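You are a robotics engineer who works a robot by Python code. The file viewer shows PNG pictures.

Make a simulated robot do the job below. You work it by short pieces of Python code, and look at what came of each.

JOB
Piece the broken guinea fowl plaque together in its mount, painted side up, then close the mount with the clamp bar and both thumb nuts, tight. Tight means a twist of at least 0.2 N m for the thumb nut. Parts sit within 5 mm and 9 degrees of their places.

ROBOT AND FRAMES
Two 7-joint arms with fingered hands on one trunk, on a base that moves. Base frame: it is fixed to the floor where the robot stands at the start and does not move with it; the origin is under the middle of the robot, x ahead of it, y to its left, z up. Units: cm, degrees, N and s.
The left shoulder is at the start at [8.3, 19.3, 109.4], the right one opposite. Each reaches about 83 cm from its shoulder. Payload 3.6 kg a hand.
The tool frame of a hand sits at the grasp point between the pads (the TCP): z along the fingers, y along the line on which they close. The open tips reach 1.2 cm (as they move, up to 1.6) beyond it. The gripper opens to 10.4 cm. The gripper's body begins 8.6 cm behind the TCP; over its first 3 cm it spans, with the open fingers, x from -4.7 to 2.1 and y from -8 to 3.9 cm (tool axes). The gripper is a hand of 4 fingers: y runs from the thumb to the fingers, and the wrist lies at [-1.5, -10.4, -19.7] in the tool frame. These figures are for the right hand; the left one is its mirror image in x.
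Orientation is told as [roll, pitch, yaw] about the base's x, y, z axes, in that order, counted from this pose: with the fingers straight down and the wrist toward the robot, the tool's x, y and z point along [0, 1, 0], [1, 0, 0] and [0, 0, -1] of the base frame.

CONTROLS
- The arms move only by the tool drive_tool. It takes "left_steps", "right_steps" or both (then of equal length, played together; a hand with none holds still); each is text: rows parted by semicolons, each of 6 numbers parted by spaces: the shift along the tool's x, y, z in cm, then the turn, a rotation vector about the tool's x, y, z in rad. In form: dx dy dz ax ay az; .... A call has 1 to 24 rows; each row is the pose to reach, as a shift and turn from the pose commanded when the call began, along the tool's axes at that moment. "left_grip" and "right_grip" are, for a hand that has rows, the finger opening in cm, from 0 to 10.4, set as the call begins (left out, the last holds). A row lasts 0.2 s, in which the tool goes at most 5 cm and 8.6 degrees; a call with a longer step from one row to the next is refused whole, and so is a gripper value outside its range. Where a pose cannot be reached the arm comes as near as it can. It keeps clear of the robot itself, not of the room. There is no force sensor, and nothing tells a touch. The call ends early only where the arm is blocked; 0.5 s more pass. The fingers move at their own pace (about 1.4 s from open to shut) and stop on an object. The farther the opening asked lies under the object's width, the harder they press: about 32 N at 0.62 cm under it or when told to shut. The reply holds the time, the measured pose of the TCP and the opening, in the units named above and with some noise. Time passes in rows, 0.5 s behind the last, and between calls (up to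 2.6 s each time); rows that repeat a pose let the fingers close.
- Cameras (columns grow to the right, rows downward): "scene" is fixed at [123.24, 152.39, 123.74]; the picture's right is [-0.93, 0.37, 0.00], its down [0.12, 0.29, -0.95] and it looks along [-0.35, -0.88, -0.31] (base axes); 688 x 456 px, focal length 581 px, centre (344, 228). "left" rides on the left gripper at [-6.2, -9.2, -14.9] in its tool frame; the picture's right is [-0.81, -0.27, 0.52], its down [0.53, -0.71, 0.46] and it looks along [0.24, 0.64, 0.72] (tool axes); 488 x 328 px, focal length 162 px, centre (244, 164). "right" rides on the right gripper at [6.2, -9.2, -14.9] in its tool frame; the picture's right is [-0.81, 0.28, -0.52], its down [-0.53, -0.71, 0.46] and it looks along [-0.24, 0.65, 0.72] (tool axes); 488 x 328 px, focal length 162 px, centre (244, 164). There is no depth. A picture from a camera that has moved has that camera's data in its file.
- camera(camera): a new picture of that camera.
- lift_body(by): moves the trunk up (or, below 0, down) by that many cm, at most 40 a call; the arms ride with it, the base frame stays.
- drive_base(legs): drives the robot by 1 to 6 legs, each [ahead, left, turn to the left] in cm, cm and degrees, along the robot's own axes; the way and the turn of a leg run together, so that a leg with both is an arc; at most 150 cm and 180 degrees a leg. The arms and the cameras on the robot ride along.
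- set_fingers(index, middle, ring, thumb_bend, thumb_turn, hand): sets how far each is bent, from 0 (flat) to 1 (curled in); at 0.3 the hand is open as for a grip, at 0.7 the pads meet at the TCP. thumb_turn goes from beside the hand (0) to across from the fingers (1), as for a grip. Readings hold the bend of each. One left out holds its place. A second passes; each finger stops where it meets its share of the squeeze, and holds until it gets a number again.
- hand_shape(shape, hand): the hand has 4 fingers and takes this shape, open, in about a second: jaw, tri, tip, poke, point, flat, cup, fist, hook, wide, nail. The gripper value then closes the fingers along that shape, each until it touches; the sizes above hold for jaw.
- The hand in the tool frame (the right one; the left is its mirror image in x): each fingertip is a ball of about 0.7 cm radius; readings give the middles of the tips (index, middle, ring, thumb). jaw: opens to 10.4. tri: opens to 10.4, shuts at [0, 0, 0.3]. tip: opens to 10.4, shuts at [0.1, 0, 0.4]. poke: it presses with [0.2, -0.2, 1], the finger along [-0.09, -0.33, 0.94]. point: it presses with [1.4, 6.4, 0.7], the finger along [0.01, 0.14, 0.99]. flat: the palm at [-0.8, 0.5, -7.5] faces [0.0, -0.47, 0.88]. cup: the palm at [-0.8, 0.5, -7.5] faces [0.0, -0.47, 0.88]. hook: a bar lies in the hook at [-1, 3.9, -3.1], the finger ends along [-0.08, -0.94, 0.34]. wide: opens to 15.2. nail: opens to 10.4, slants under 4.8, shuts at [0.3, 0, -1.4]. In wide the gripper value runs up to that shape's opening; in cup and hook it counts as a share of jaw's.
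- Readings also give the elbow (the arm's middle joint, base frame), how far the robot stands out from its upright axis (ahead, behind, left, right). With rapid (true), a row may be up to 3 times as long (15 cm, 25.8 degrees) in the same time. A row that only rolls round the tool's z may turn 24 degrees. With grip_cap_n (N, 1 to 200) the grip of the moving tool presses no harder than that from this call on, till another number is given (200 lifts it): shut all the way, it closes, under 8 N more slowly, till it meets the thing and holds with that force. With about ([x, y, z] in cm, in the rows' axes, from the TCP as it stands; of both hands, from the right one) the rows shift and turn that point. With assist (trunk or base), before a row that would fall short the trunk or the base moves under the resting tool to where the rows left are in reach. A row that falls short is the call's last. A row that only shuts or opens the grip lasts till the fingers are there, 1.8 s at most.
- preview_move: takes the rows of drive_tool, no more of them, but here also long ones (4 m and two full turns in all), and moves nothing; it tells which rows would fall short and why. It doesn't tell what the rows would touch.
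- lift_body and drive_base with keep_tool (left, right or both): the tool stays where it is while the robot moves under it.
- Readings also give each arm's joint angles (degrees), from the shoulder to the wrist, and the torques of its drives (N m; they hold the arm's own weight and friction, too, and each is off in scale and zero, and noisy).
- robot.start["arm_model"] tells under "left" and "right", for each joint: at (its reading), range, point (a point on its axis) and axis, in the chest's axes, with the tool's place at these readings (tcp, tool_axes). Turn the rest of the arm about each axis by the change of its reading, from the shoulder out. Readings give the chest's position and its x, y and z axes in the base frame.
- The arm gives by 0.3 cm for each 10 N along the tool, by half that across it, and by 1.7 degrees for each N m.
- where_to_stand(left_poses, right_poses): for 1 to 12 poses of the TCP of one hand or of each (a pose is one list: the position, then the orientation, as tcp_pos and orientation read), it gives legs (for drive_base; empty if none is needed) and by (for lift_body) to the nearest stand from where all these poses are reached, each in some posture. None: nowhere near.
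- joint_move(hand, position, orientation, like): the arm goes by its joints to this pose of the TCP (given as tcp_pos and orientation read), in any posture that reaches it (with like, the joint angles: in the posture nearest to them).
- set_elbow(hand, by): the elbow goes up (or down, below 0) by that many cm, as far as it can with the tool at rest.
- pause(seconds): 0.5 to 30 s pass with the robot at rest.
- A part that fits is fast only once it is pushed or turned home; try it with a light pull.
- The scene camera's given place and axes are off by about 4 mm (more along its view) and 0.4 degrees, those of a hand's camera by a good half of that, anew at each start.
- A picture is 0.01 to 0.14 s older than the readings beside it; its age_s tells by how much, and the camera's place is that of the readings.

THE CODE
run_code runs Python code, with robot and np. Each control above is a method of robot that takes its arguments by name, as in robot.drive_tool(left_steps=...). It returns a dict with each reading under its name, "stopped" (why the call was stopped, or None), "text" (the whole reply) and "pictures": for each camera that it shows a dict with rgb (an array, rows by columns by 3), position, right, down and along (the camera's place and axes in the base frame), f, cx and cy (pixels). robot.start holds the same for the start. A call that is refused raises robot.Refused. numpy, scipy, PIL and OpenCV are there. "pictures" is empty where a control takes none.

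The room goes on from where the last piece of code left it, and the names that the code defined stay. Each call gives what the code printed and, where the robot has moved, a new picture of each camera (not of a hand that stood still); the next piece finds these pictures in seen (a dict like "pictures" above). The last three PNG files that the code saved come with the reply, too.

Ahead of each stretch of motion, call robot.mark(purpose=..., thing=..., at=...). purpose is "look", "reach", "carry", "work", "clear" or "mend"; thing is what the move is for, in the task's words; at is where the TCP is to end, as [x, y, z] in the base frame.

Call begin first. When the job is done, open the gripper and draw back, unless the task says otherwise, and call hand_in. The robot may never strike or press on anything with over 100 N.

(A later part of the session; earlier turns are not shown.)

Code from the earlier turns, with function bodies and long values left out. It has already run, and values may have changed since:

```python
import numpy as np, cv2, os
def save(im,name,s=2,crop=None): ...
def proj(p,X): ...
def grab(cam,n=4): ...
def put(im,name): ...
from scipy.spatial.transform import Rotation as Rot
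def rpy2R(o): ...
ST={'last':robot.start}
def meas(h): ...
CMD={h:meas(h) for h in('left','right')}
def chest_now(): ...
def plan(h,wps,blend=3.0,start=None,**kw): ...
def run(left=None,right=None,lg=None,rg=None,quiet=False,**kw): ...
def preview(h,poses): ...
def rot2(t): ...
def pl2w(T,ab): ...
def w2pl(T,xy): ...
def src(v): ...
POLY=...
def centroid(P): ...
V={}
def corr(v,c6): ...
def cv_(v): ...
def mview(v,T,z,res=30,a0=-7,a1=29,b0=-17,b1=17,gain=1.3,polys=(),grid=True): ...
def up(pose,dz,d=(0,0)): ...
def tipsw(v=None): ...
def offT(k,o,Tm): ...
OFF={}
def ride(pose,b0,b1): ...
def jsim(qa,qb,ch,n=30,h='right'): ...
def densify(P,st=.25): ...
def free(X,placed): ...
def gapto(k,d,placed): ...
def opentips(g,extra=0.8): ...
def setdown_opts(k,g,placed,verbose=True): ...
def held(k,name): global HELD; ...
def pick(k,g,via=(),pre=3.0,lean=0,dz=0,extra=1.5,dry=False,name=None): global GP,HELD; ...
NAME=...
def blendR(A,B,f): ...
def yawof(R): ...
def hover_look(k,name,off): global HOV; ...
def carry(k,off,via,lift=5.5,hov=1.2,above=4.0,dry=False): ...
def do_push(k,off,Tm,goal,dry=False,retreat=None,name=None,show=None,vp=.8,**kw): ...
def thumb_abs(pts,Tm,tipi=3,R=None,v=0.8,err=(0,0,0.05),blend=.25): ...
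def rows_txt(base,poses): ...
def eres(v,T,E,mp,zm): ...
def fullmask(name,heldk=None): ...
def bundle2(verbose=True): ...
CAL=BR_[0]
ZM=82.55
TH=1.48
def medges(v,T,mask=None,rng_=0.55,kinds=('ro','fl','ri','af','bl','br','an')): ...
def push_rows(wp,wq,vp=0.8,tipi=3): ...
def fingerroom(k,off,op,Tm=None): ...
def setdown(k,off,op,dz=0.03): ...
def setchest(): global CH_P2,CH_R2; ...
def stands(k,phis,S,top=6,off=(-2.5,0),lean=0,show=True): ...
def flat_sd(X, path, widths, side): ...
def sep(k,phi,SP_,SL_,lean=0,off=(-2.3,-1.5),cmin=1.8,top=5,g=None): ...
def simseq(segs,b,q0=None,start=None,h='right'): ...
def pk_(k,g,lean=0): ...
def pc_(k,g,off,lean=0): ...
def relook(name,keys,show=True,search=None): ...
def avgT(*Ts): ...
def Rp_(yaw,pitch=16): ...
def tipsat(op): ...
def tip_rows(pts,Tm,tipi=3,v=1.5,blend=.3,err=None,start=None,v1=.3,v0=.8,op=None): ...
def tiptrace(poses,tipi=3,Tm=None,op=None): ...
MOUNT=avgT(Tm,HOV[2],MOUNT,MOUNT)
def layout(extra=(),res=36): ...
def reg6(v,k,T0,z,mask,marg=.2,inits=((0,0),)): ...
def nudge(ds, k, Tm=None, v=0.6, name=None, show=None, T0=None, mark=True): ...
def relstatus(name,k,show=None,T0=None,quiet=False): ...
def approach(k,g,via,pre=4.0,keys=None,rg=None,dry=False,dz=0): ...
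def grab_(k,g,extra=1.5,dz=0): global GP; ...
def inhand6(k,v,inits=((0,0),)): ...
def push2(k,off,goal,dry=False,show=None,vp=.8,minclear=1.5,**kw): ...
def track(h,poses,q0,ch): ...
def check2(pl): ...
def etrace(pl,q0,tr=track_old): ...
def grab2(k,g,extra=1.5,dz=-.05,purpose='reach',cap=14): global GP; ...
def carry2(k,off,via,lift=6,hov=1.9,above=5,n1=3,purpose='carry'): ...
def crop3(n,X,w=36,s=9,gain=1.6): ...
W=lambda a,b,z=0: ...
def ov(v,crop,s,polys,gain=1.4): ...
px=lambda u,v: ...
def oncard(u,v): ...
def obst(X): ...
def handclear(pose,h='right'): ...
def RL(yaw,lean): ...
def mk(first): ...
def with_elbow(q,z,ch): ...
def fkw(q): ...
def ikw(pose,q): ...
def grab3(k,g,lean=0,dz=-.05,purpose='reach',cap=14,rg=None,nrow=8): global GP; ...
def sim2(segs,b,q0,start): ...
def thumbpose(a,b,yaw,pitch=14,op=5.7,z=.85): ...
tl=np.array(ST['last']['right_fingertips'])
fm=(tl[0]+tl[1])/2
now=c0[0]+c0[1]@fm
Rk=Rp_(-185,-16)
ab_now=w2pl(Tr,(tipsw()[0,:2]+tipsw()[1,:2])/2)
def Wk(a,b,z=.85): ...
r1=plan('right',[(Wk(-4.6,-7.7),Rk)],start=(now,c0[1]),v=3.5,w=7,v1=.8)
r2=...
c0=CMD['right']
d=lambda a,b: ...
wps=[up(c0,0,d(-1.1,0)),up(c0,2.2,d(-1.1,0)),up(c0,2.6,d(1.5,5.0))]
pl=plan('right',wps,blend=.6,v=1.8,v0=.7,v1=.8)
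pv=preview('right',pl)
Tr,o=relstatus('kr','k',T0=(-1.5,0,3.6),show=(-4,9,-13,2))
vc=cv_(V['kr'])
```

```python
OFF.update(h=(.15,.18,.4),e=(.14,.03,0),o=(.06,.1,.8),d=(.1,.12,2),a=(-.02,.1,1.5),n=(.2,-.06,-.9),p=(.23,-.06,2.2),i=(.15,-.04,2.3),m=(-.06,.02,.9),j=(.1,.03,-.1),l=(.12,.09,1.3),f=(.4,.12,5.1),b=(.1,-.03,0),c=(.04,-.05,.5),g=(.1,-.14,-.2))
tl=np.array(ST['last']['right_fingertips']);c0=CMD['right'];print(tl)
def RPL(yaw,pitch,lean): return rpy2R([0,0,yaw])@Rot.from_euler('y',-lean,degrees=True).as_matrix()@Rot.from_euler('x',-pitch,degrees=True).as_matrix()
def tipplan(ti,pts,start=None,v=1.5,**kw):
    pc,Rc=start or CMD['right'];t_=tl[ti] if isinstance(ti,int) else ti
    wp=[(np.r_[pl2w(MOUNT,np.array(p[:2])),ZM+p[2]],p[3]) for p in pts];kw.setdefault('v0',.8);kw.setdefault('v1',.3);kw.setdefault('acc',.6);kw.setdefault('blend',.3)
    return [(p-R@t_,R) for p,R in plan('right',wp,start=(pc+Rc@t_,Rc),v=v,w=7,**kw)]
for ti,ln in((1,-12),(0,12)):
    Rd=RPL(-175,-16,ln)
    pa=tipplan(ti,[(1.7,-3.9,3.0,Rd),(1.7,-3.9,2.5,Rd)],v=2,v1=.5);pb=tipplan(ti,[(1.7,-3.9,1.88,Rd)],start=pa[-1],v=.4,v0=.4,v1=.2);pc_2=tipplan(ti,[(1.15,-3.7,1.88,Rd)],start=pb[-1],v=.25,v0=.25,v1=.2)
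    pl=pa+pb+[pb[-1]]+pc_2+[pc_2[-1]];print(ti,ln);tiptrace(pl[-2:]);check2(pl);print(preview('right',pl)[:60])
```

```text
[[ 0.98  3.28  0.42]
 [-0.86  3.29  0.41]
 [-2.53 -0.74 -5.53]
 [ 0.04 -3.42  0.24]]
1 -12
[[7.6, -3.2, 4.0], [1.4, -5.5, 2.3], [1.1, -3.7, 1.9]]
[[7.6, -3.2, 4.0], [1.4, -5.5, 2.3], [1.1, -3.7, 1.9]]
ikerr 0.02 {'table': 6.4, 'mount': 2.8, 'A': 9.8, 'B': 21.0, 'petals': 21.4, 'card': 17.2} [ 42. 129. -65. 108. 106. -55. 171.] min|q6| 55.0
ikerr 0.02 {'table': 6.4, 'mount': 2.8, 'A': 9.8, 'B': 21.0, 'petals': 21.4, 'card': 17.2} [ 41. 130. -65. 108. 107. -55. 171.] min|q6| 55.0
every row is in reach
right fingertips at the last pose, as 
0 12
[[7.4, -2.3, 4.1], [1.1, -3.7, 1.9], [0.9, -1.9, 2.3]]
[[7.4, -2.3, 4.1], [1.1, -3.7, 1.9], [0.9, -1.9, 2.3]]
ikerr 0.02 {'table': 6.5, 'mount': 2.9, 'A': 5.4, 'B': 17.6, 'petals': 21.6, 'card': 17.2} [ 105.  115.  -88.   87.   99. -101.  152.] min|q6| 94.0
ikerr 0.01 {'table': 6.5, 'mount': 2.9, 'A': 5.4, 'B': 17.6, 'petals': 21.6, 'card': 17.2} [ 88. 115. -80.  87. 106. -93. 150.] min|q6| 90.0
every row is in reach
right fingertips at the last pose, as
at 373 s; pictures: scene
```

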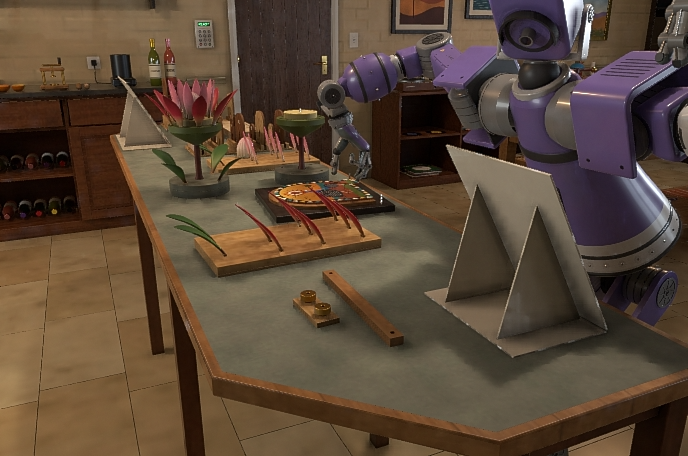

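```python
robot.mark(purpose='mend',thing=NAME['f']+': draw its right end back to open the slot',at=pl[-1][0].round(1).tolist())
run(right=pl);print(ST['last']['right_fingertips'])
Tr,o=relstatus('kt','k',T0=(-1.5,0,3.6),show=(-4,9,-13,6));print('tips',np.c_[w2pl(Tr,tipsw()[:,:2]),tipsw()[:,2]-ZM][[3,0,1]].round(2).tolist())
vc=cv_(V['kt']);put(mview(vc,Tr,ZM+TH,80,-3,7,-13,1,polys=[],gain=1.8),'t.png')
```

```text
right [64.46, 5.61, 85.97] [-12.6, 15.8, -178.4] open 5.26 elbow [44.82, 15.58, 117.11] q [89.8, 115.1, -81.4, 87.6, 105.5, -93.9, 150.5] err [-0.1   0.05  0.06]
t 375.4 base [39.59, 63.95, 7.2] chest [46.23, 65.13, 111.81] stopped None
[[0.98, 3.28, 0.42], [-0.86, 3.29, 0.41], [-2.53, -0.74, -5.53], [0.04, -3.42, 0.24]]
mount [60.52  8.35 -3.36] {'ro': (86, 0.01), 'ri': (6, -0.05), 'an': (21, 0.01), 'bl': (35, 0.02)}
frame from neighbours [60.56  8.24 -3.22]
  c rel [-0.02 -0.06  1.59] rim [ 0.04 -0.11  1.73] 0.05 was [ 0.04 -0.05  0.5 ]
  a rel [0.   0.08 1.49] rim [0.04 0.03 1.63] 0.06 was [-0.02  0.1   1.5 ]
  e rel [ 0.16  0.06 -0.06] rim [ 0.18 -0.01  0.08] 0.02 was [0.14 0.03 0.  ]
  g rel [ 0.09 -0.16 -0.16] rim [ 0.14 -0.22 -0.02] 0.03 was [ 0.1  -0.14 -0.2 ]
  b rel [ 0.13 -0.06 -0.07] rim [ 0.2  -0.12  0.07] 0.05 was [ 0.1  -0.03  0.  ]
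  o rel [0.08 0.12 0.81] rim [0.12 0.05 0.95] 0.08 was [0.06 0.1  0.8 ]
  m rel [-0.04  0.02  0.92] rim [ 0.01 -0.05  1.06] 0.06 was [-0.06  0.02  0.9 ]
  i rel [ 0.16 -0.04  2.4 ] rim [ 0.22 -0.12  2.54] 0.14 was [ 0.15 -0.04  2.3 ]
  n rel [ 0.2  -0.08 -1.04] rim [ 0.27 -0.15 -0.9 ] 0.03 was [ 0.2  -0.06 -0.9 ]
  h rel [0.16 0.19 0.23] rim [0.21 0.11 0.37] 0.09 was [0.15 0.18 0.4 ]
  j rel [0.1  0.05 0.  ] rim [ 0.13 -0.04  0.14] 0.01 was [ 0.1   0.03 -0.1 ]
  f rel [0.35 0.14 4.14] rim [0.41 0.05 4.29] 0.16 was [0.4  0.12 5.1 ]
  k rel [-1.54 -0.05  3.78] rim [-1.47 -0.15  3.92] 0.02 was [9 9 9]
thumb [ 7.39 -2.12] 4.12
tips [[7.39, -2.12, 4.12], [1.14, -3.52, 1.93], [0.87, -1.75, 2.32]]
at 375 s; pictures: scene, right, o1.png, t.png
```

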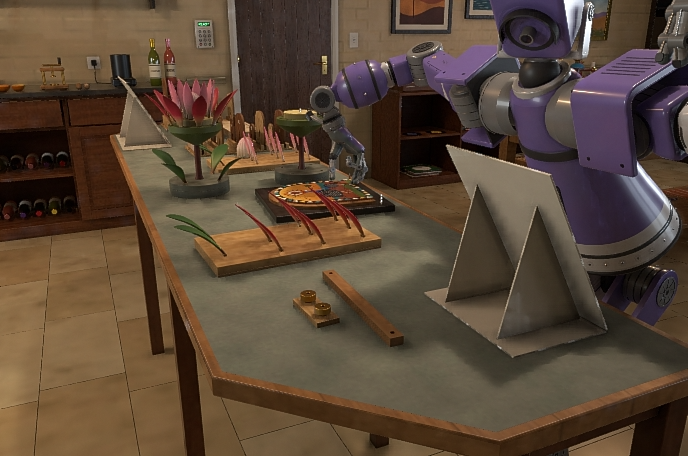

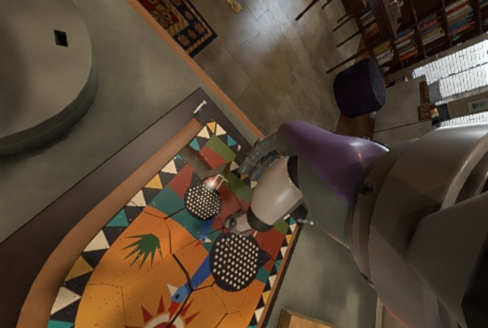

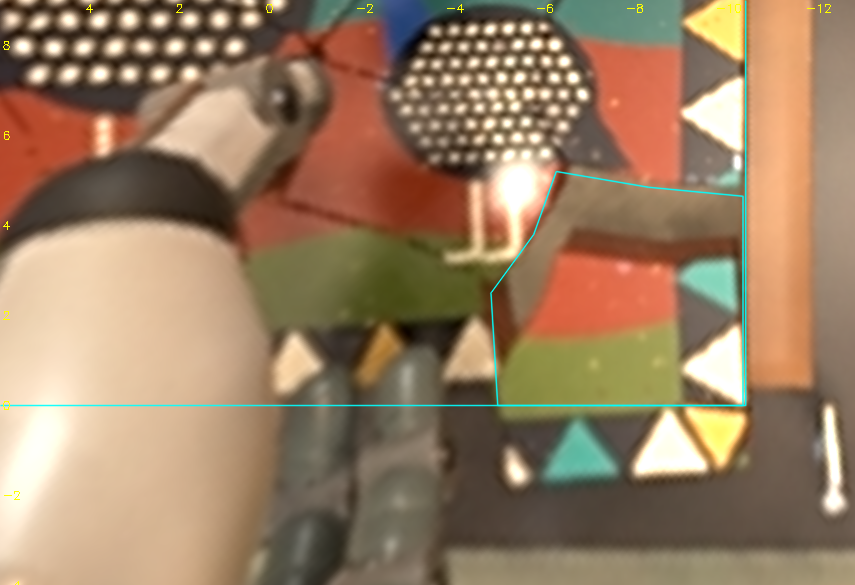

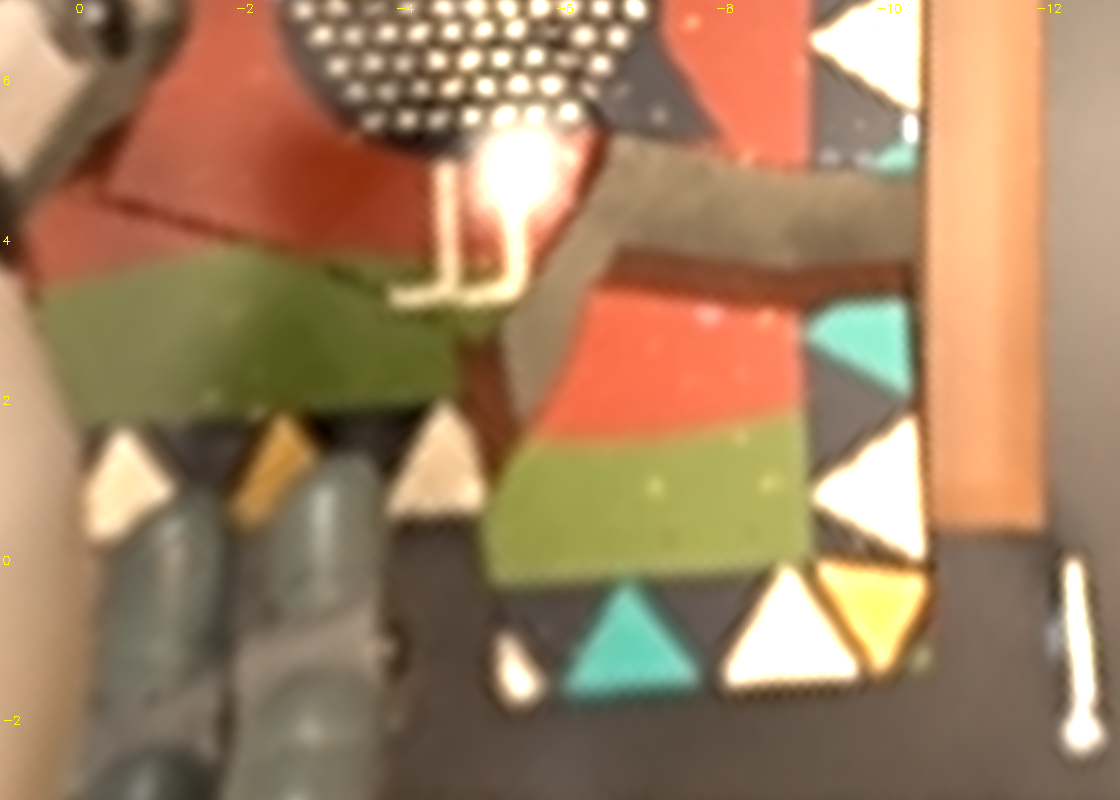

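```python
import inspect
Tr,o=relstatus('r0','k',show=(-8,8,-14,4),T0=(-1.54,-0.04,3.8))
print(MOUNT, ST['last']['text'])
put(V['r0']['rgb'] if 'rgb' in V['r0'] else None,'o2.png') if False else None
print(V['r0'].keys())
```

```text
mount [60.52  8.35 -3.36] {'ro': (86, 0.02), 'ri': (6, -0.05), 'an': (21, 0.01), 'bl': (35, 0.02)}
frame from neighbours [60.56  8.25 -3.23]
  c rel [-0.01 -0.06  1.49] rim [ 0.05 -0.11  1.63] 0.05 was [ 0.04 -0.05  0.5 ]
  a rel [0.   0.09 1.54] rim [0.04 0.03 1.67] 0.06 was [-0.02  0.1   1.5 ]
  e rel [ 0.16  0.06 -0.07] rim [ 0.18 -0.01  0.06] 0.02 was [0.14 0.03 0.  ]
  g rel [ 0.09 -0.16 -0.07] rim [ 0.15 -0.22  0.06] 0.03 was [ 0.1  -0.14 -0.2 ]
  b rel [ 0.13 -0.05 -0.  ] rim [ 0.2  -0.12  0.13] 0.05 was [ 0.1  -0.03  0.  ]
  o rel [0.08 0.12 0.79] rim [0.12 0.05 0.93] 0.08 was [0.06 0.1  0.8 ]
  m rel [-0.05  0.02  0.9 ] rim [ 0.   -0.05  1.03] 0.06 was [-0.06  0.02  0.9 ]
  i rel [ 0.16 -0.05  2.34] rim [ 0.22 -0.12  2.47] 0.14 was [ 0.15 -0.04  2.3 ]
  n rel [ 0.2  -0.08 -1.  ] rim [ 0.27 -0.16 -0.87] 0.03 was [ 0.2  -0.06 -0.9 ]
  h rel [0.16 0.19 0.26] rim [0.2  0.11 0.39] 0.09 was [0.15 0.18 0.4 ]
  j rel [0.1  0.05 0.01] rim [ 0.13 -0.04  0.15] 0.01 was [ 0.1   0.03 -0.1 ]
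  f rel [0.35 0.14 4.12] rim [0.4  0.05 4.25] 0.16 was [0.4  0.12 5.1 ]
  k rel [-1.53 -0.05  3.76] rim [-1.47 -0.15  3.89] 0.02 was [9 9 9]
thumb [ 7.39 -2.12] 4.12
[60.65  8.37 -3.18] time: 375.4
left_tcp_pos: [68.44, 110.76, 122.01]
left_orientation: [0.0, -0.4, 7.4]
left_opening: 10.35
left_shape: jaw
left_bend: [0.3, 0.3, 0.3, 0.3, 0.97]
left_fingertips: [[-0.64, 5.79, 0.3], [1.02, 5.88, 0.42], [2.78, 5.99, 0.03], [0.01, -5.93, 0.24]]
left_joint angles: [10.6, 96.1, 84.8, 101.5, 98.5, -114.5, 19.6]
left_joint torques: [3.99, 10.1, 2.49, -0.59, -0.14, 0.66, -0.13]
left_elbow: [44.69, 114.97, 116.48]
right_tcp_pos: [64.46, 5.61, 85.97]
right_orientation: [-12.6, 15.8, -178.4]
right_opening: 5.26
right_shape: tri
right_bend: [0.5, 0.5, 0.95, 0.5, 1.0]
right_fingertips: [[0.98, 3.28, 0.42], [-0.86, 3.29, 0.41], [-2.53, -0.74, -5.53], [0.04, -3.42, 0.24]]
right_joint angles: [89.8, 115.1, -81.4, 87.6, 105.5, -93.9, 150.5]
right_joint torques: [-1.08, 10.08, 5.49, -1.6, 0.02, -0.3, 0.13]
right_elbow: [44.82, 15.58, 117.11]
right joints allow a turn about the tool's z of: [60.0, -120.0]
trunk travel left (down, up): [-33.8, 19.8]
robot x, y, heading: [39.59, 63.95, 7.2]
stands out: [41.6, 27.6, 56.0, 73.2]
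chest position: [46.23, 65.13, 111.81]
chest axes: [[0.8399, 0.1025, -0.5329], [-0.1211, 0.9926, 0.0], [0.529, 0.0645, 0.8462]]
dict_keys(['position', 'right', 'down', 'along', 'f', 'cx', 'cy', 'age_s', 'rgb', 'f32', 'tool', 'tips', 'h'])
at 375 s; pictures: o1.png
```

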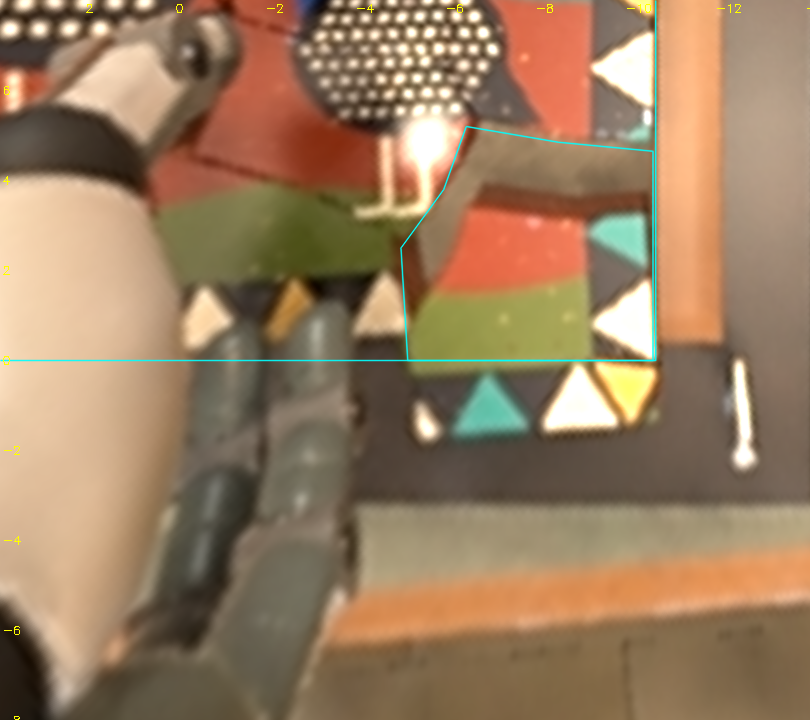

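```python
for j in 'fknlj': print(j,np.round(POLY[j],2).tolist(),centroid(POLY[j]).round(2))
def drawoff(O,win=(-3,9,-12,6),res=70,name='o2.png'):
    a0,a1,b0,b1=win;im=np.full((int((a1-a0)*res),int((b1-b0)*res),3),255,np.uint8)
    tp=lambda ab:np.round(np.stack([(b1-ab[...,1])*res,(a1-ab[...,0])*res],-1)*16).astype(np.int32)
    for j,o in O.items():
        P=pl2w(offT(j,o,np.zeros(3)),np.array(POLY[j]))
        cv2.polylines(im,[tp(np.array(POLY[j]))],True,(200,200,200),1,cv2.LINE_AA,4)
        cv2.polylines(im,[tp(P)],True,(200,0,0) if j in 'fk' else (0,0,200),1,cv2.LINE_AA,4)
        c=tp(P.mean(0))//16;cv2.putText(im,j,(int(c[0]),int(c[1])),0,.8,(0,0,0),2)
    for aa in range(a0,a1): cv2.putText(im,str(aa),(2,int((a1-aa)*res)+4),0,.4,(0,100,0),1)
    for bb in range(b0,b1): cv2.putText(im,str(bb),(int((b1-bb)*res)-5,12),0,.4,(0,100,0),1)
    put(im,name)
O=dict(OFF);O['f']=(0.36,0.13,4.3);O['k']=(-1.53,-0.05,3.76);drawoff(O)
save(V['r0']['rgb'],'o3.png',2)
X=tipsw();print(np.c_[w2pl(Tr,X[:,:2]),X[:,2]-ZM])
```

```text
f [[4.2, 0.45], [4.4, -0.05], [3.55, -2.5], [2.5, -4.9], [0.0, -5.05], [0.0, 0.68], [2.1, 0.4]] [ 1.81 -1.99]
k [[5.2, -6.35], [4.85, -8.4], [4.65, -10.5], [0.0, -10.5], [0.0, -5.05], [2.5, -4.9], [3.8, -5.85]] [ 2.34 -7.86]
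n [[10.35, -7.05], [10.75, -8.8], [10.75, -10.5], [4.65, -10.5], [4.85, -8.4], [5.2, -6.35], [6.55, -5.8], [8.5, -6.25]] [ 7.66 -8.44]
l [[5.0, 5.05], [4.5, 2.7], [4.2, 0.45], [2.1, 0.4], [0.0, 0.68], [0.0, 6.6]] [2.2  3.26]
j [[7.05, 10.5], [7.0, 8.3], [7.25, 6.1], [5.0, 5.05], [0.0, 6.6], [0.0, 10.5]] [3.67 8.09]
[[ 1.14 -3.52  1.93]
 [ 0.87 -1.75  2.32]
 [ 3.03 -1.23  9.35]
 [ 7.39 -2.12  4.12]]
at 375 s; pictures: o2.png, o3.png
```

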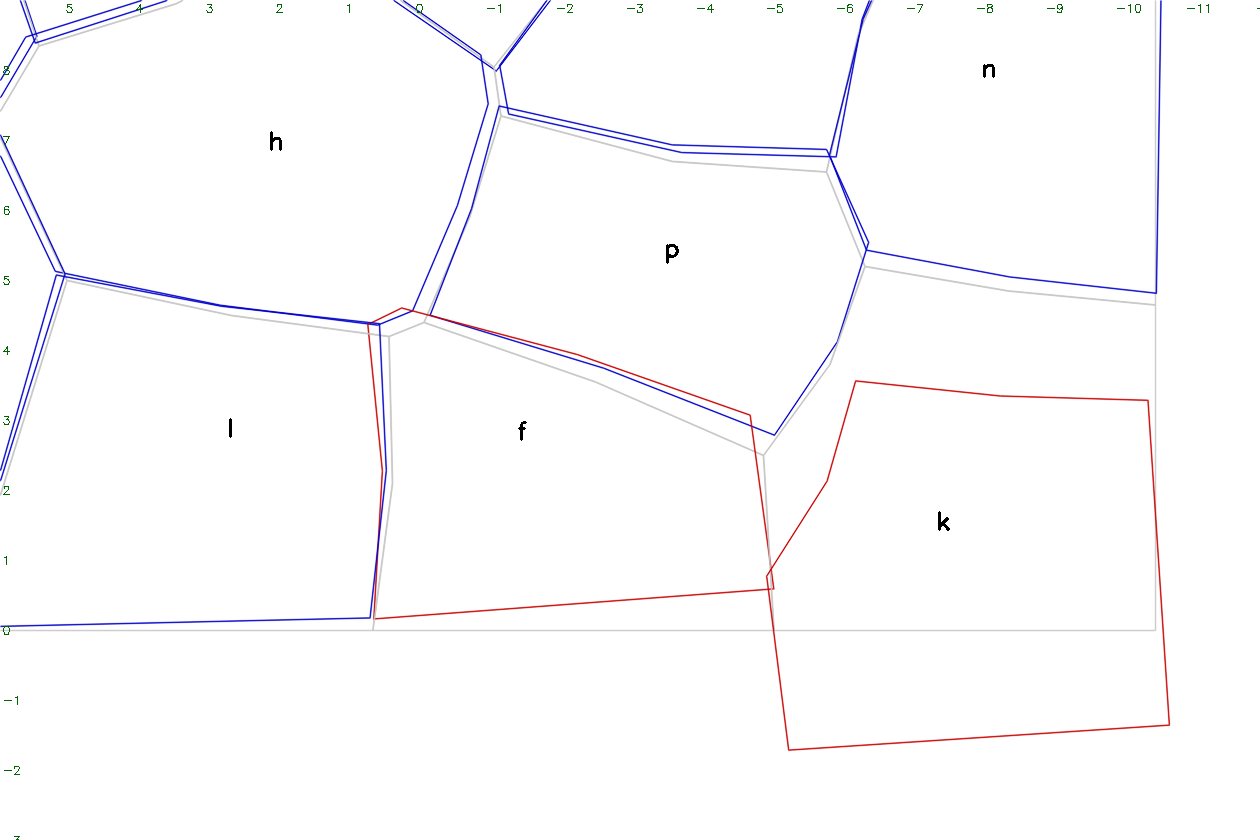

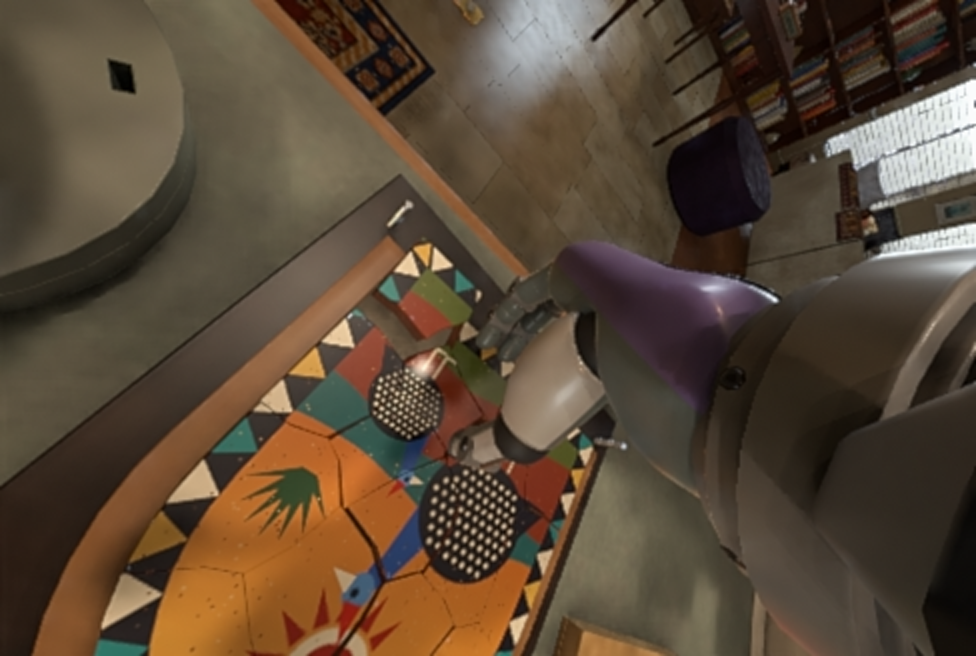

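```python
R0=CMD['right'][1]
pl=tipplan(0,[(1.3,-3.65,2.35,R0),(2.35,-3.35,2.35,R0),(2.35,-3.35,1.55,R0)],v=.9)
pl.append(pl[-1])
print(len(pl),preview('right',pl).split('\n')[0])
q0=np.array(ST['last']['right_joint torques'])
robot.mark(purpose='mend',thing=NAME['f']+': draw it back a little to free the wedged corner shard',at=pl[-1][0].round(1).tolist())
t=run(right=pl)
print(np.array(t['right_fingertips'])-tl, np.array(t['right_joint torques'])-q0, meas('right')[0]-CMD['right'][0])
Tr,o=relstatus('r1','k',show=(-6,8,-13,4),T0=(-1.54,-0.04,3.8))
X=tipsw();print(np.c_[w2pl(Tr,X[:,:2]),X[:,2]-ZM])
```

```text
5 every row is in reach
right [65.73, 5.92, 85.83] [-12.4, 15.4, -178.5] open 5.19 elbow [45.96, 15.44, 116.4] q [89.2, 113.2, -80.0, 86.8, 105.3, -94.6, 151.9] err [-0.05  0.08  0.25]
t 376.6 base [39.59, 63.95, 7.2] chest [46.22, 65.16, 111.82] stopped None
[[-0.2  -0.07 -0.02]
 [ 0.    0.    0.  ]
 [ 0.    0.    0.  ]
 [ 0.    0.    0.  ]] [ 0.39 -2.51 -0.36  0.72  0.29  0.45 -0.1 ] [-0.05  0.08  0.25]
mount [60.62  8.24 -3.24] {'ro': (92, -0.0), 'an': (21, 0.0), 'bl': (35, 0.02)}
frame from neighbours [60.65  8.17 -3.25]
  c rel [ 0.   -0.07  1.09] rim [ 0.05 -0.14  1.07] 0.05 was [ 0.04 -0.05  0.5 ]
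  d rel [0.04 0.06 0.29] rim [ 0.08 -0.01  0.28] 0.05 was [0.1  0.12 2.  ]
  a rel [-0.02  0.09  1.93] rim [0.03 0.02 1.92] 0.03 was [-0.02  0.1   1.5 ]
  e rel [ 0.16  0.06 -0.02] rim [ 0.2  -0.01 -0.03] 0.01 was [0.14 0.03 0.  ]
  g rel [ 0.1  -0.15 -0.08] rim [ 0.14 -0.22 -0.09] 0.03 was [ 0.1  -0.14 -0.2 ]
  b rel [ 0.13 -0.05 -0.27] rim [ 0.17 -0.11 -0.28] 0.05 was [ 0.1  -0.03  0.  ]
  o rel [0.08 0.12 0.85] rim [0.12 0.06 0.84] 0.08 was [0.06 0.1  0.8 ]
  m rel [-0.04  0.03  0.91] rim [-0.   -0.04  0.9 ] 0.06 was [-0.06  0.02  0.9 ]
  i rel [ 0.17 -0.04  2.19] rim [ 0.21 -0.11  2.18] 0.16 was [ 0.15 -0.04  2.3 ]
  n rel [ 0.21 -0.07 -0.97] rim [ 0.25 -0.14 -0.98] 0.03 was [ 0.2  -0.06 -0.9 ]
  h rel [0.16 0.19 0.15] rim [0.2  0.12 0.14] 0.09 was [0.15 0.18 0.4 ]
  j rel [0.12 0.03 0.01] rim [ 0.16 -0.04  0.  ] 0.01 was [ 0.1   0.03 -0.1 ]
  f rel [0.36 0.15 5.1 ] rim [0.4  0.08 5.09] 0.05 was [0.4  0.12 5.1 ]
  k rel [-1.52 -0.05  3.7 ] rim [-1.48 -0.12  3.69] 0.02 was [9 9 9]
thumb [ 8.54 -1.67] 3.95
[[ 2.31 -2.88  1.89]
 [ 2.01 -1.3   2.2 ]
 [ 4.23 -0.76  9.21]
 [ 8.54 -1.67  3.95]]
at 377 s; pictures: scene, right, o1.png
```

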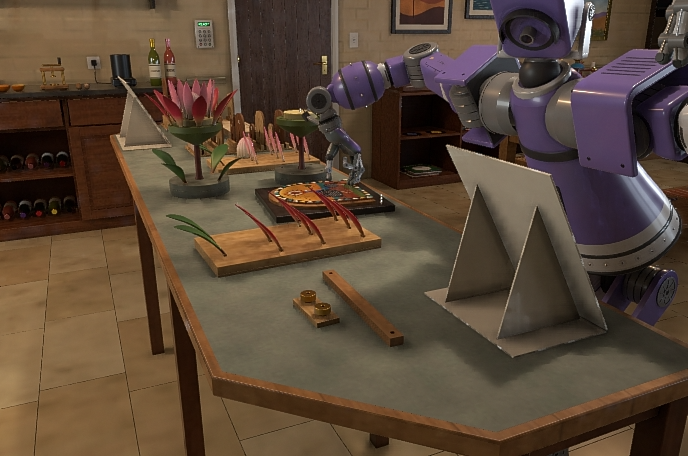

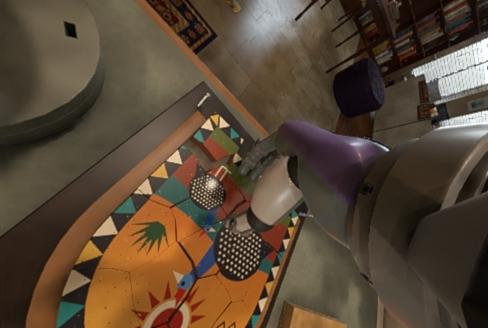

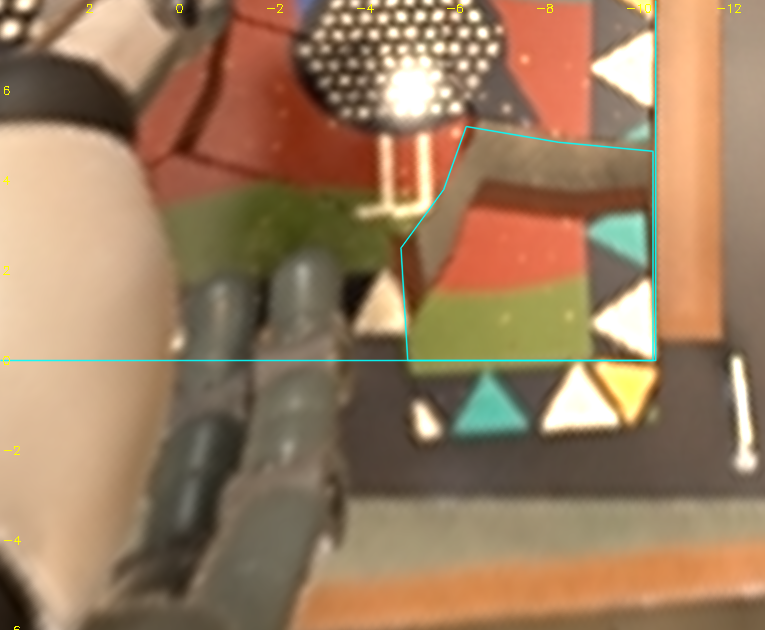

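```python
pl=tipplan(0,[(1.1,-3.2,1.55,R0)],v=.45,v0=.3,v1=.25)
pl.append(pl[-1])
print(len(pl),preview('right',pl).split('\n')[0])
robot.mark(purpose='mend',thing=NAME['f']+': draw it back a little to free the wedged corner shard',at=pl[-1][0].round(1).tolist())
t=run(right=pl)
print(np.array(t['right_fingertips'])-tl, np.array(t['right_joint torques'])-q0, meas('right')[0]-CMD['right'][0])
OFF['f']=(-0.2,0.2,2)
Tr,o=relstatus('r2','k',show=(-6,8,-13,4),T0=(-1.54,-0.04,3.8))
X=tipsw();print(np.c_[w2pl(Tr,X[:,:2]),X[:,2]-ZM])
```

```text
4 every row is in reach
right [64.57, 6.07, 85.85] [-12.4, 15.6, -178.5] open 5.15 elbow [45.22, 15.73, 117.06] q [89.1, 115.1, -81.1, 88.6, 105.7, -93.3, 151.4] err [0.03 0.01 0.27]
t 377.9 base [39.59, 63.95, 7.2] chest [46.25, 65.1, 111.83] stopped None
[[-0.2  -0.2  -0.01]
 [ 0.    0.    0.  ]
 [ 0.    0.    0.  ]
 [ 0.    0.    0.  ]] [-0.75 -1.62 -1.95 -0.08 -0.21 -0.18 -0.03] [0.03 0.01 0.27]
mount [60.46  8.2  -3.18] {'ro': (85, -0.02), 'an': (22, 0.01), 'bl': (35, 0.01)}
frame from neighbours [60.59  8.15 -3.11]
  c rel [-0.09 -0.06  1.29] rim [ 0.05 -0.09  1.36] 0.06 was [ 0.04 -0.05  0.5 ]
  d rel [0.14 0.35 5.53] rim [0.26 0.32 5.59] 0.15 was [0.1  0.12 2.  ]
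  a rel [-0.08  0.08  1.21] rim [0.05 0.05 1.28] 0.06 was [-0.02  0.1   1.5 ]
  e rel [ 0.07  0.04 -0.07] rim [ 0.19  0.01 -0.  ] 0.02 was [0.14 0.03 0.  ]
  g rel [ 0.01 -0.15 -0.2 ] rim [ 0.14 -0.19 -0.13] 0.04 was [ 0.1  -0.14 -0.2 ]
  b rel [ 0.04 -0.05 -0.13] rim [ 0.18 -0.08 -0.07] 0.05 was [ 0.1  -0.03  0.  ]
  o rel [-0.    0.12  0.82] rim [0.12 0.08 0.89] 0.08 was [0.06 0.1  0.8 ]
  m rel [-0.13  0.02  0.82] rim [-0.   -0.02  0.89] 0.06 was [-0.06  0.02  0.9 ]
  i rel [ 0.08 -0.04  2.22] rim [ 0.21 -0.08  2.28] 0.13 was [ 0.15 -0.04  2.3 ]
  n rel [ 0.12 -0.07 -0.86] rim [ 0.25 -0.11 -0.79] 0.03 was [ 0.2  -0.06 -0.9 ]
  h rel [0.08 0.19 0.21] rim [0.21 0.15 0.28] 0.09 was [0.15 0.18 0.4 ]
  j rel [ 0.03  0.01 -0.06] rim [ 0.15 -0.03  0.01] 0.01 was [ 0.1   0.03 -0.1 ]
  f rel [0.28 0.15 4.13] rim [0.41 0.1  4.2 ] 0.07 was [-0.2  0.2  2. ]
  k rel [-1.62 -0.05  3.79] rim [-1.49 -0.1   3.85] 0.02 was [9 9 9]
thumb [ 7.44 -1.58] 3.99
[[ 1.34 -2.76  1.92]
 [ 0.91 -1.18  2.21]
 [ 3.1  -0.65  9.22]
 [ 7.44 -1.58  3.99]]
at 378 s; pictures: scene, right, o1.png
```

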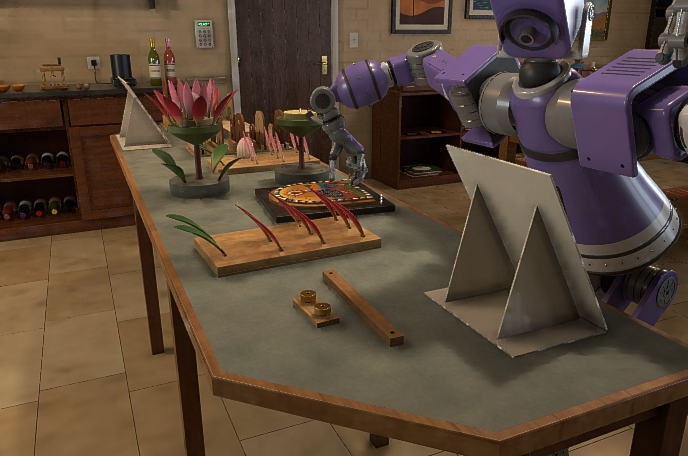

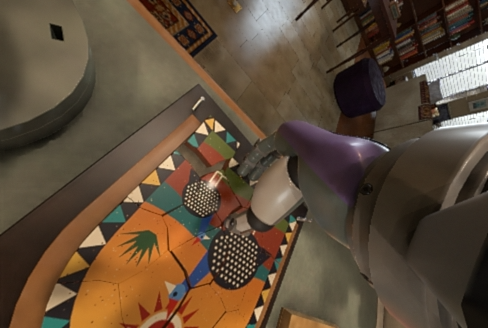

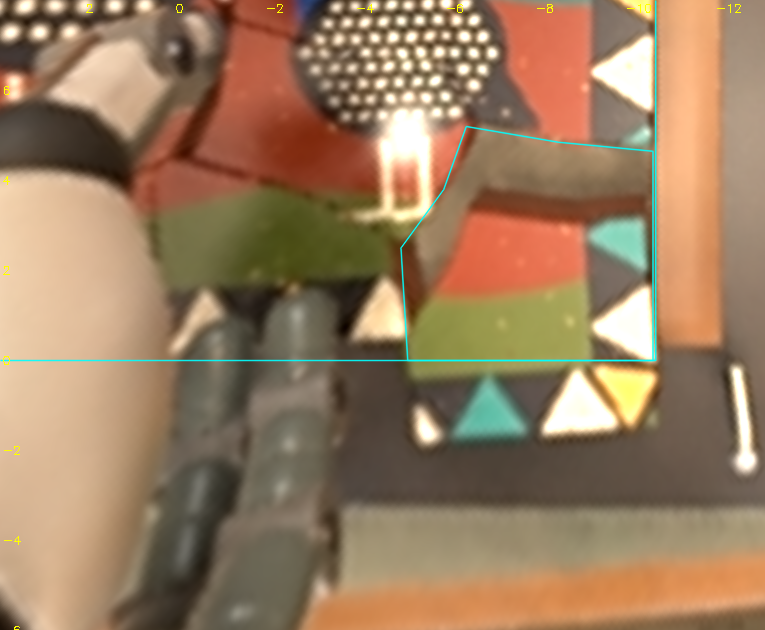

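```python
s=grab('scene',8);V['s_r2']=s
sc=corr(s,CAL['scene']);u=proj(sc,CMD['right'][0]).round().astype(int);print(u)
im=np.clip(src(s)*1.5,0,255).astype(np.uint8)
save(im,'o2.png',10,(u[0]-45,u[1]-50,u[0]+45,u[1]+25))
print([k for k in V if k.startswith('k')])
im=np.clip(src(V['r2'])*1.6,0,255).astype(np.uint8);save(im,'o3.png',7,(180,110,320,250))
```

```text
[344 182]
['k0', 'kg', 'kh', 'ks', 'kp', 'kq', 'kr', 'kt']
at 378 s; pictures: o2.png, o3.png
```

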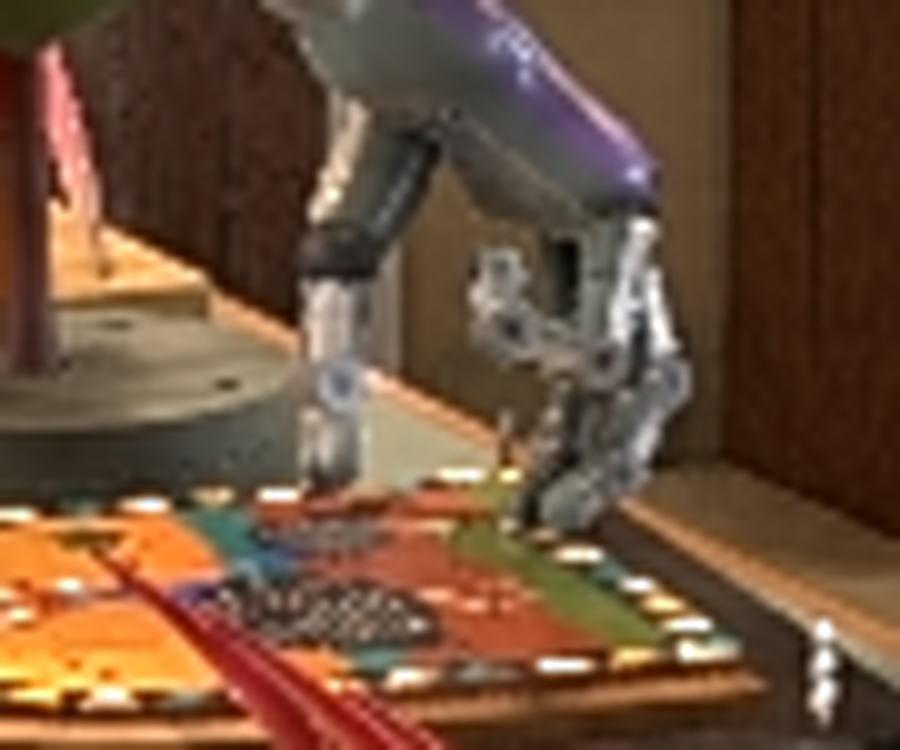

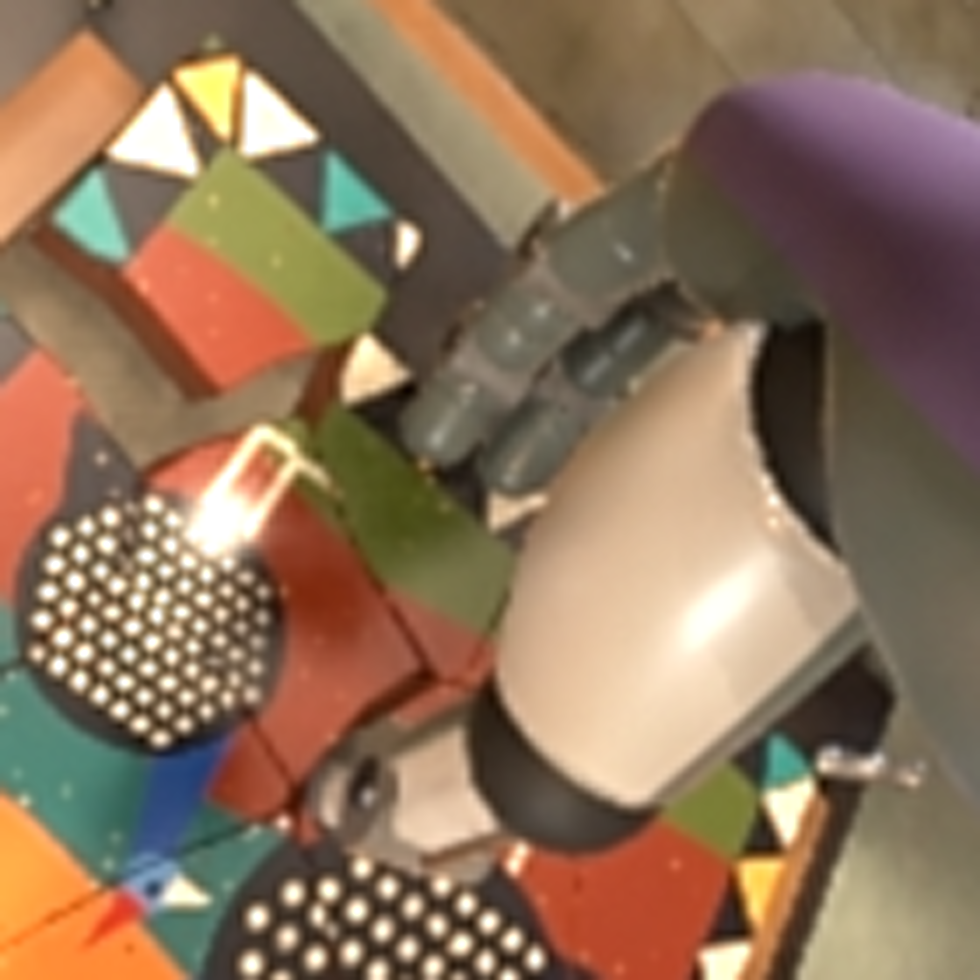

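```python
OFF['f']=(0.37,0.13,4.5)
OP=6.8;tl=np.array(tipsat(OP));R1=Rp_(-183,3)
c0=CMD['right']
tgt=np.r_[pl2w(MOUNT,np.array([4.22,-7.75])),ZM+2.45]-R1@tl[3]
wps=[(c0[0]+[0,0,1.2],c0[1]),(tgt+[0,0,.5],R1),(tgt,R1)]
pl=plan('right',wps,blend=.8,v=1.8,w=6,v0=.6,v1=.4,acc=.6)
print(len(pl),preview('right',pl).split('\n')[0]);tiptrace(pl,op=OP);ch=chest_now();print(check2(pl))
```

```text
7 every row is in reach
[[8.1, -1.7, 4.7], [0.2, -3.3, 2.2], [-0.0, -1.5, 2.6]]
[[7.4, -2.8, 4.7], [-0.6, -4.3, 2.7], [-0.8, -2.6, 3.0]]
[[6.5, -4.3, 4.1], [-1.7, -5.7, 2.9], [-1.9, -3.9, 3.1]]
[[5.6, -5.7, 3.7], [-2.7, -6.9, 3.0], [-2.8, -5.2, 3.2]]
[[4.9, -6.8, 3.3], [-3.5, -7.9, 3.2], [-3.5, -6.1, 3.2]]
[[4.4, -7.6, 2.9], [-4.0, -8.5, 3.2], [-4.0, -6.8, 3.2]]
[[4.2, -7.8, 2.5], [-4.1, -8.7, 2.8], [-4.2, -6.9, 2.8]]
ikerr 0.01 {'table': 6.1, 'mount': 2.5, 'A': 3.0, 'B': 16.0, 'petals': 21.6, 'card': 17.2} [  94.  108.  -86.   79.   89. -107.  160.] min|q6| 98.0
ikerr 0.01 {'table': 6.1, 'mount': 2.5, 'A': 3.0, 'B': 16.0, 'petals': 21.6, 'card': 17.2} [  80.  109.  -79.   79.   95. -102.  159.] min|q6| 94.0
3.0
at 378 s; pictures: scene
```

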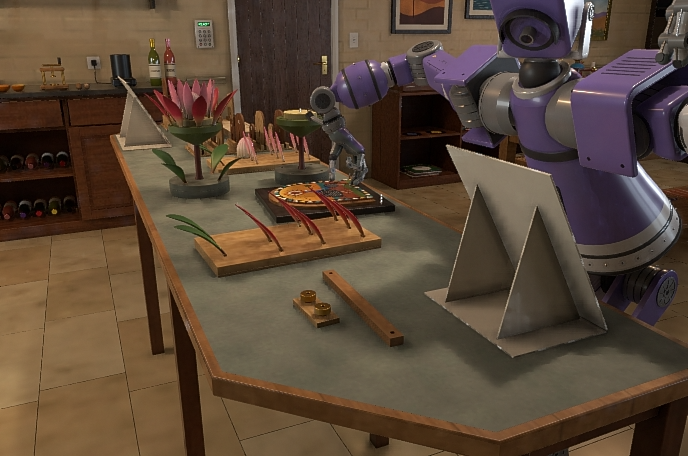

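```python
robot.mark(purpose='mend',thing=NAME['k']+': hook it back out of the wedge',at=pl[-1][0].round(1).tolist())
t=run(right=pl,rg=OP)
tl=np.array(t['right_fingertips']);print(tl)
Tr,o=relstatus('r3','k',show=(-6,9,-14,0),T0=(-1.54,-0.04,3.8))
X=tipsw();print(np.c_[w2pl(Tr,X[:,:2]),X[:,2]-ZM]);X=CMD['right'][0]+tl@CMD['right'][1].T;print(np.c_[w2pl(Tr,X[:,:2]),X[:,2]-ZM])
im=np.clip(src(V['r3'])*1.6,0,255).astype(np.uint8);save(im,'o3.png',7,(180,100,320,240))
```

```text
right [60.28, 0.62, 85.47] [-0.3, -3.0, 177.0] open 6.83 elbow [49.02, 15.11, 115.92] q [79.2, 108.5, -77.9, 79.2, 95.3, -102.1, 159.5] err [ 0.05  0.   -0.05]
t 379.8 base [39.59, 63.95, 7.2] chest [46.12, 65.06, 111.79] stopped None
[[ 0.95  4.11  0.4 ]
 [-0.88  4.17  0.4 ]
 [-2.53 -0.74 -5.53]
 [-0.02 -4.21  0.3 ]]
mount [60.64  8.44 -3.35] {'ro': (17, -0.06), 'ri': (6, -0.15), 'an': (25, 0.0), 'bl': (19, 0.04)}
frame from neighbours [60.64  8.32 -2.98]
  e rel [ 0.18 -0.01 -1.13] rim [ 0.14 -0.07 -0.76] 0.09 was [0.14 0.03 0.  ]
  b rel [ 0.06 -0.01  0.18] rim [ 0.12 -0.05  0.55] 0.08 was [ 0.1  -0.03  0.  ]
  m rel [-0.06  0.03  1.41] rim [-0.04 -0.02  1.78] 0.09 was [-0.06  0.02  0.9 ]
  i rel [ 0.15 -0.05  2.02] rim [ 0.19 -0.11  2.4 ] 0.15 was [ 0.15 -0.04  2.3 ]
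  n rel [ 0.19 -0.07 -1.21] rim [ 0.25 -0.14 -0.84] 0.1 was [ 0.2  -0.06 -0.9 ]
  h rel [0.17 0.18 0.35] rim [0.16 0.1  0.72] 0.11 was [0.15 0.18 0.4 ]
  p rel [ 0.23 -0.07  2.35] rim [ 0.26 -0.16  2.72] 0.16 was [ 0.23 -0.06  2.2 ]
  j rel [ 0.14  0.03 -0.05] rim [ 0.09 -0.07  0.33] 0.02 was [ 0.1   0.03 -0.1 ]
  f rel [0.36 0.14 4.06] rim [0.39 0.03 4.43] 0.03 was [0.37 0.13 4.5 ]
  l rel [0.11 0.12 1.46] rim [0.1  0.01 1.83] 0.02 was [0.12 0.09 1.3 ]
  k rel [-1.56 -0.02  3.86] rim [-1.5  -0.14  4.24] 0.04 was [9 9 9]
thumb [ 4.23 -7.69] 2.4
[[-4.09 -8.65  2.73]
 [-4.14 -6.82  2.74]
 [ 1.07 -5.21  8.42]
 [ 4.23 -7.69  2.4 ]]
[[-4.13 -8.66  2.79]
 [-4.19 -6.83  2.79]
 [ 1.02 -5.18  8.45]
 [ 4.18 -7.7   2.45]]
at 380 s; pictures: scene, right, o1.png, o3.png
```

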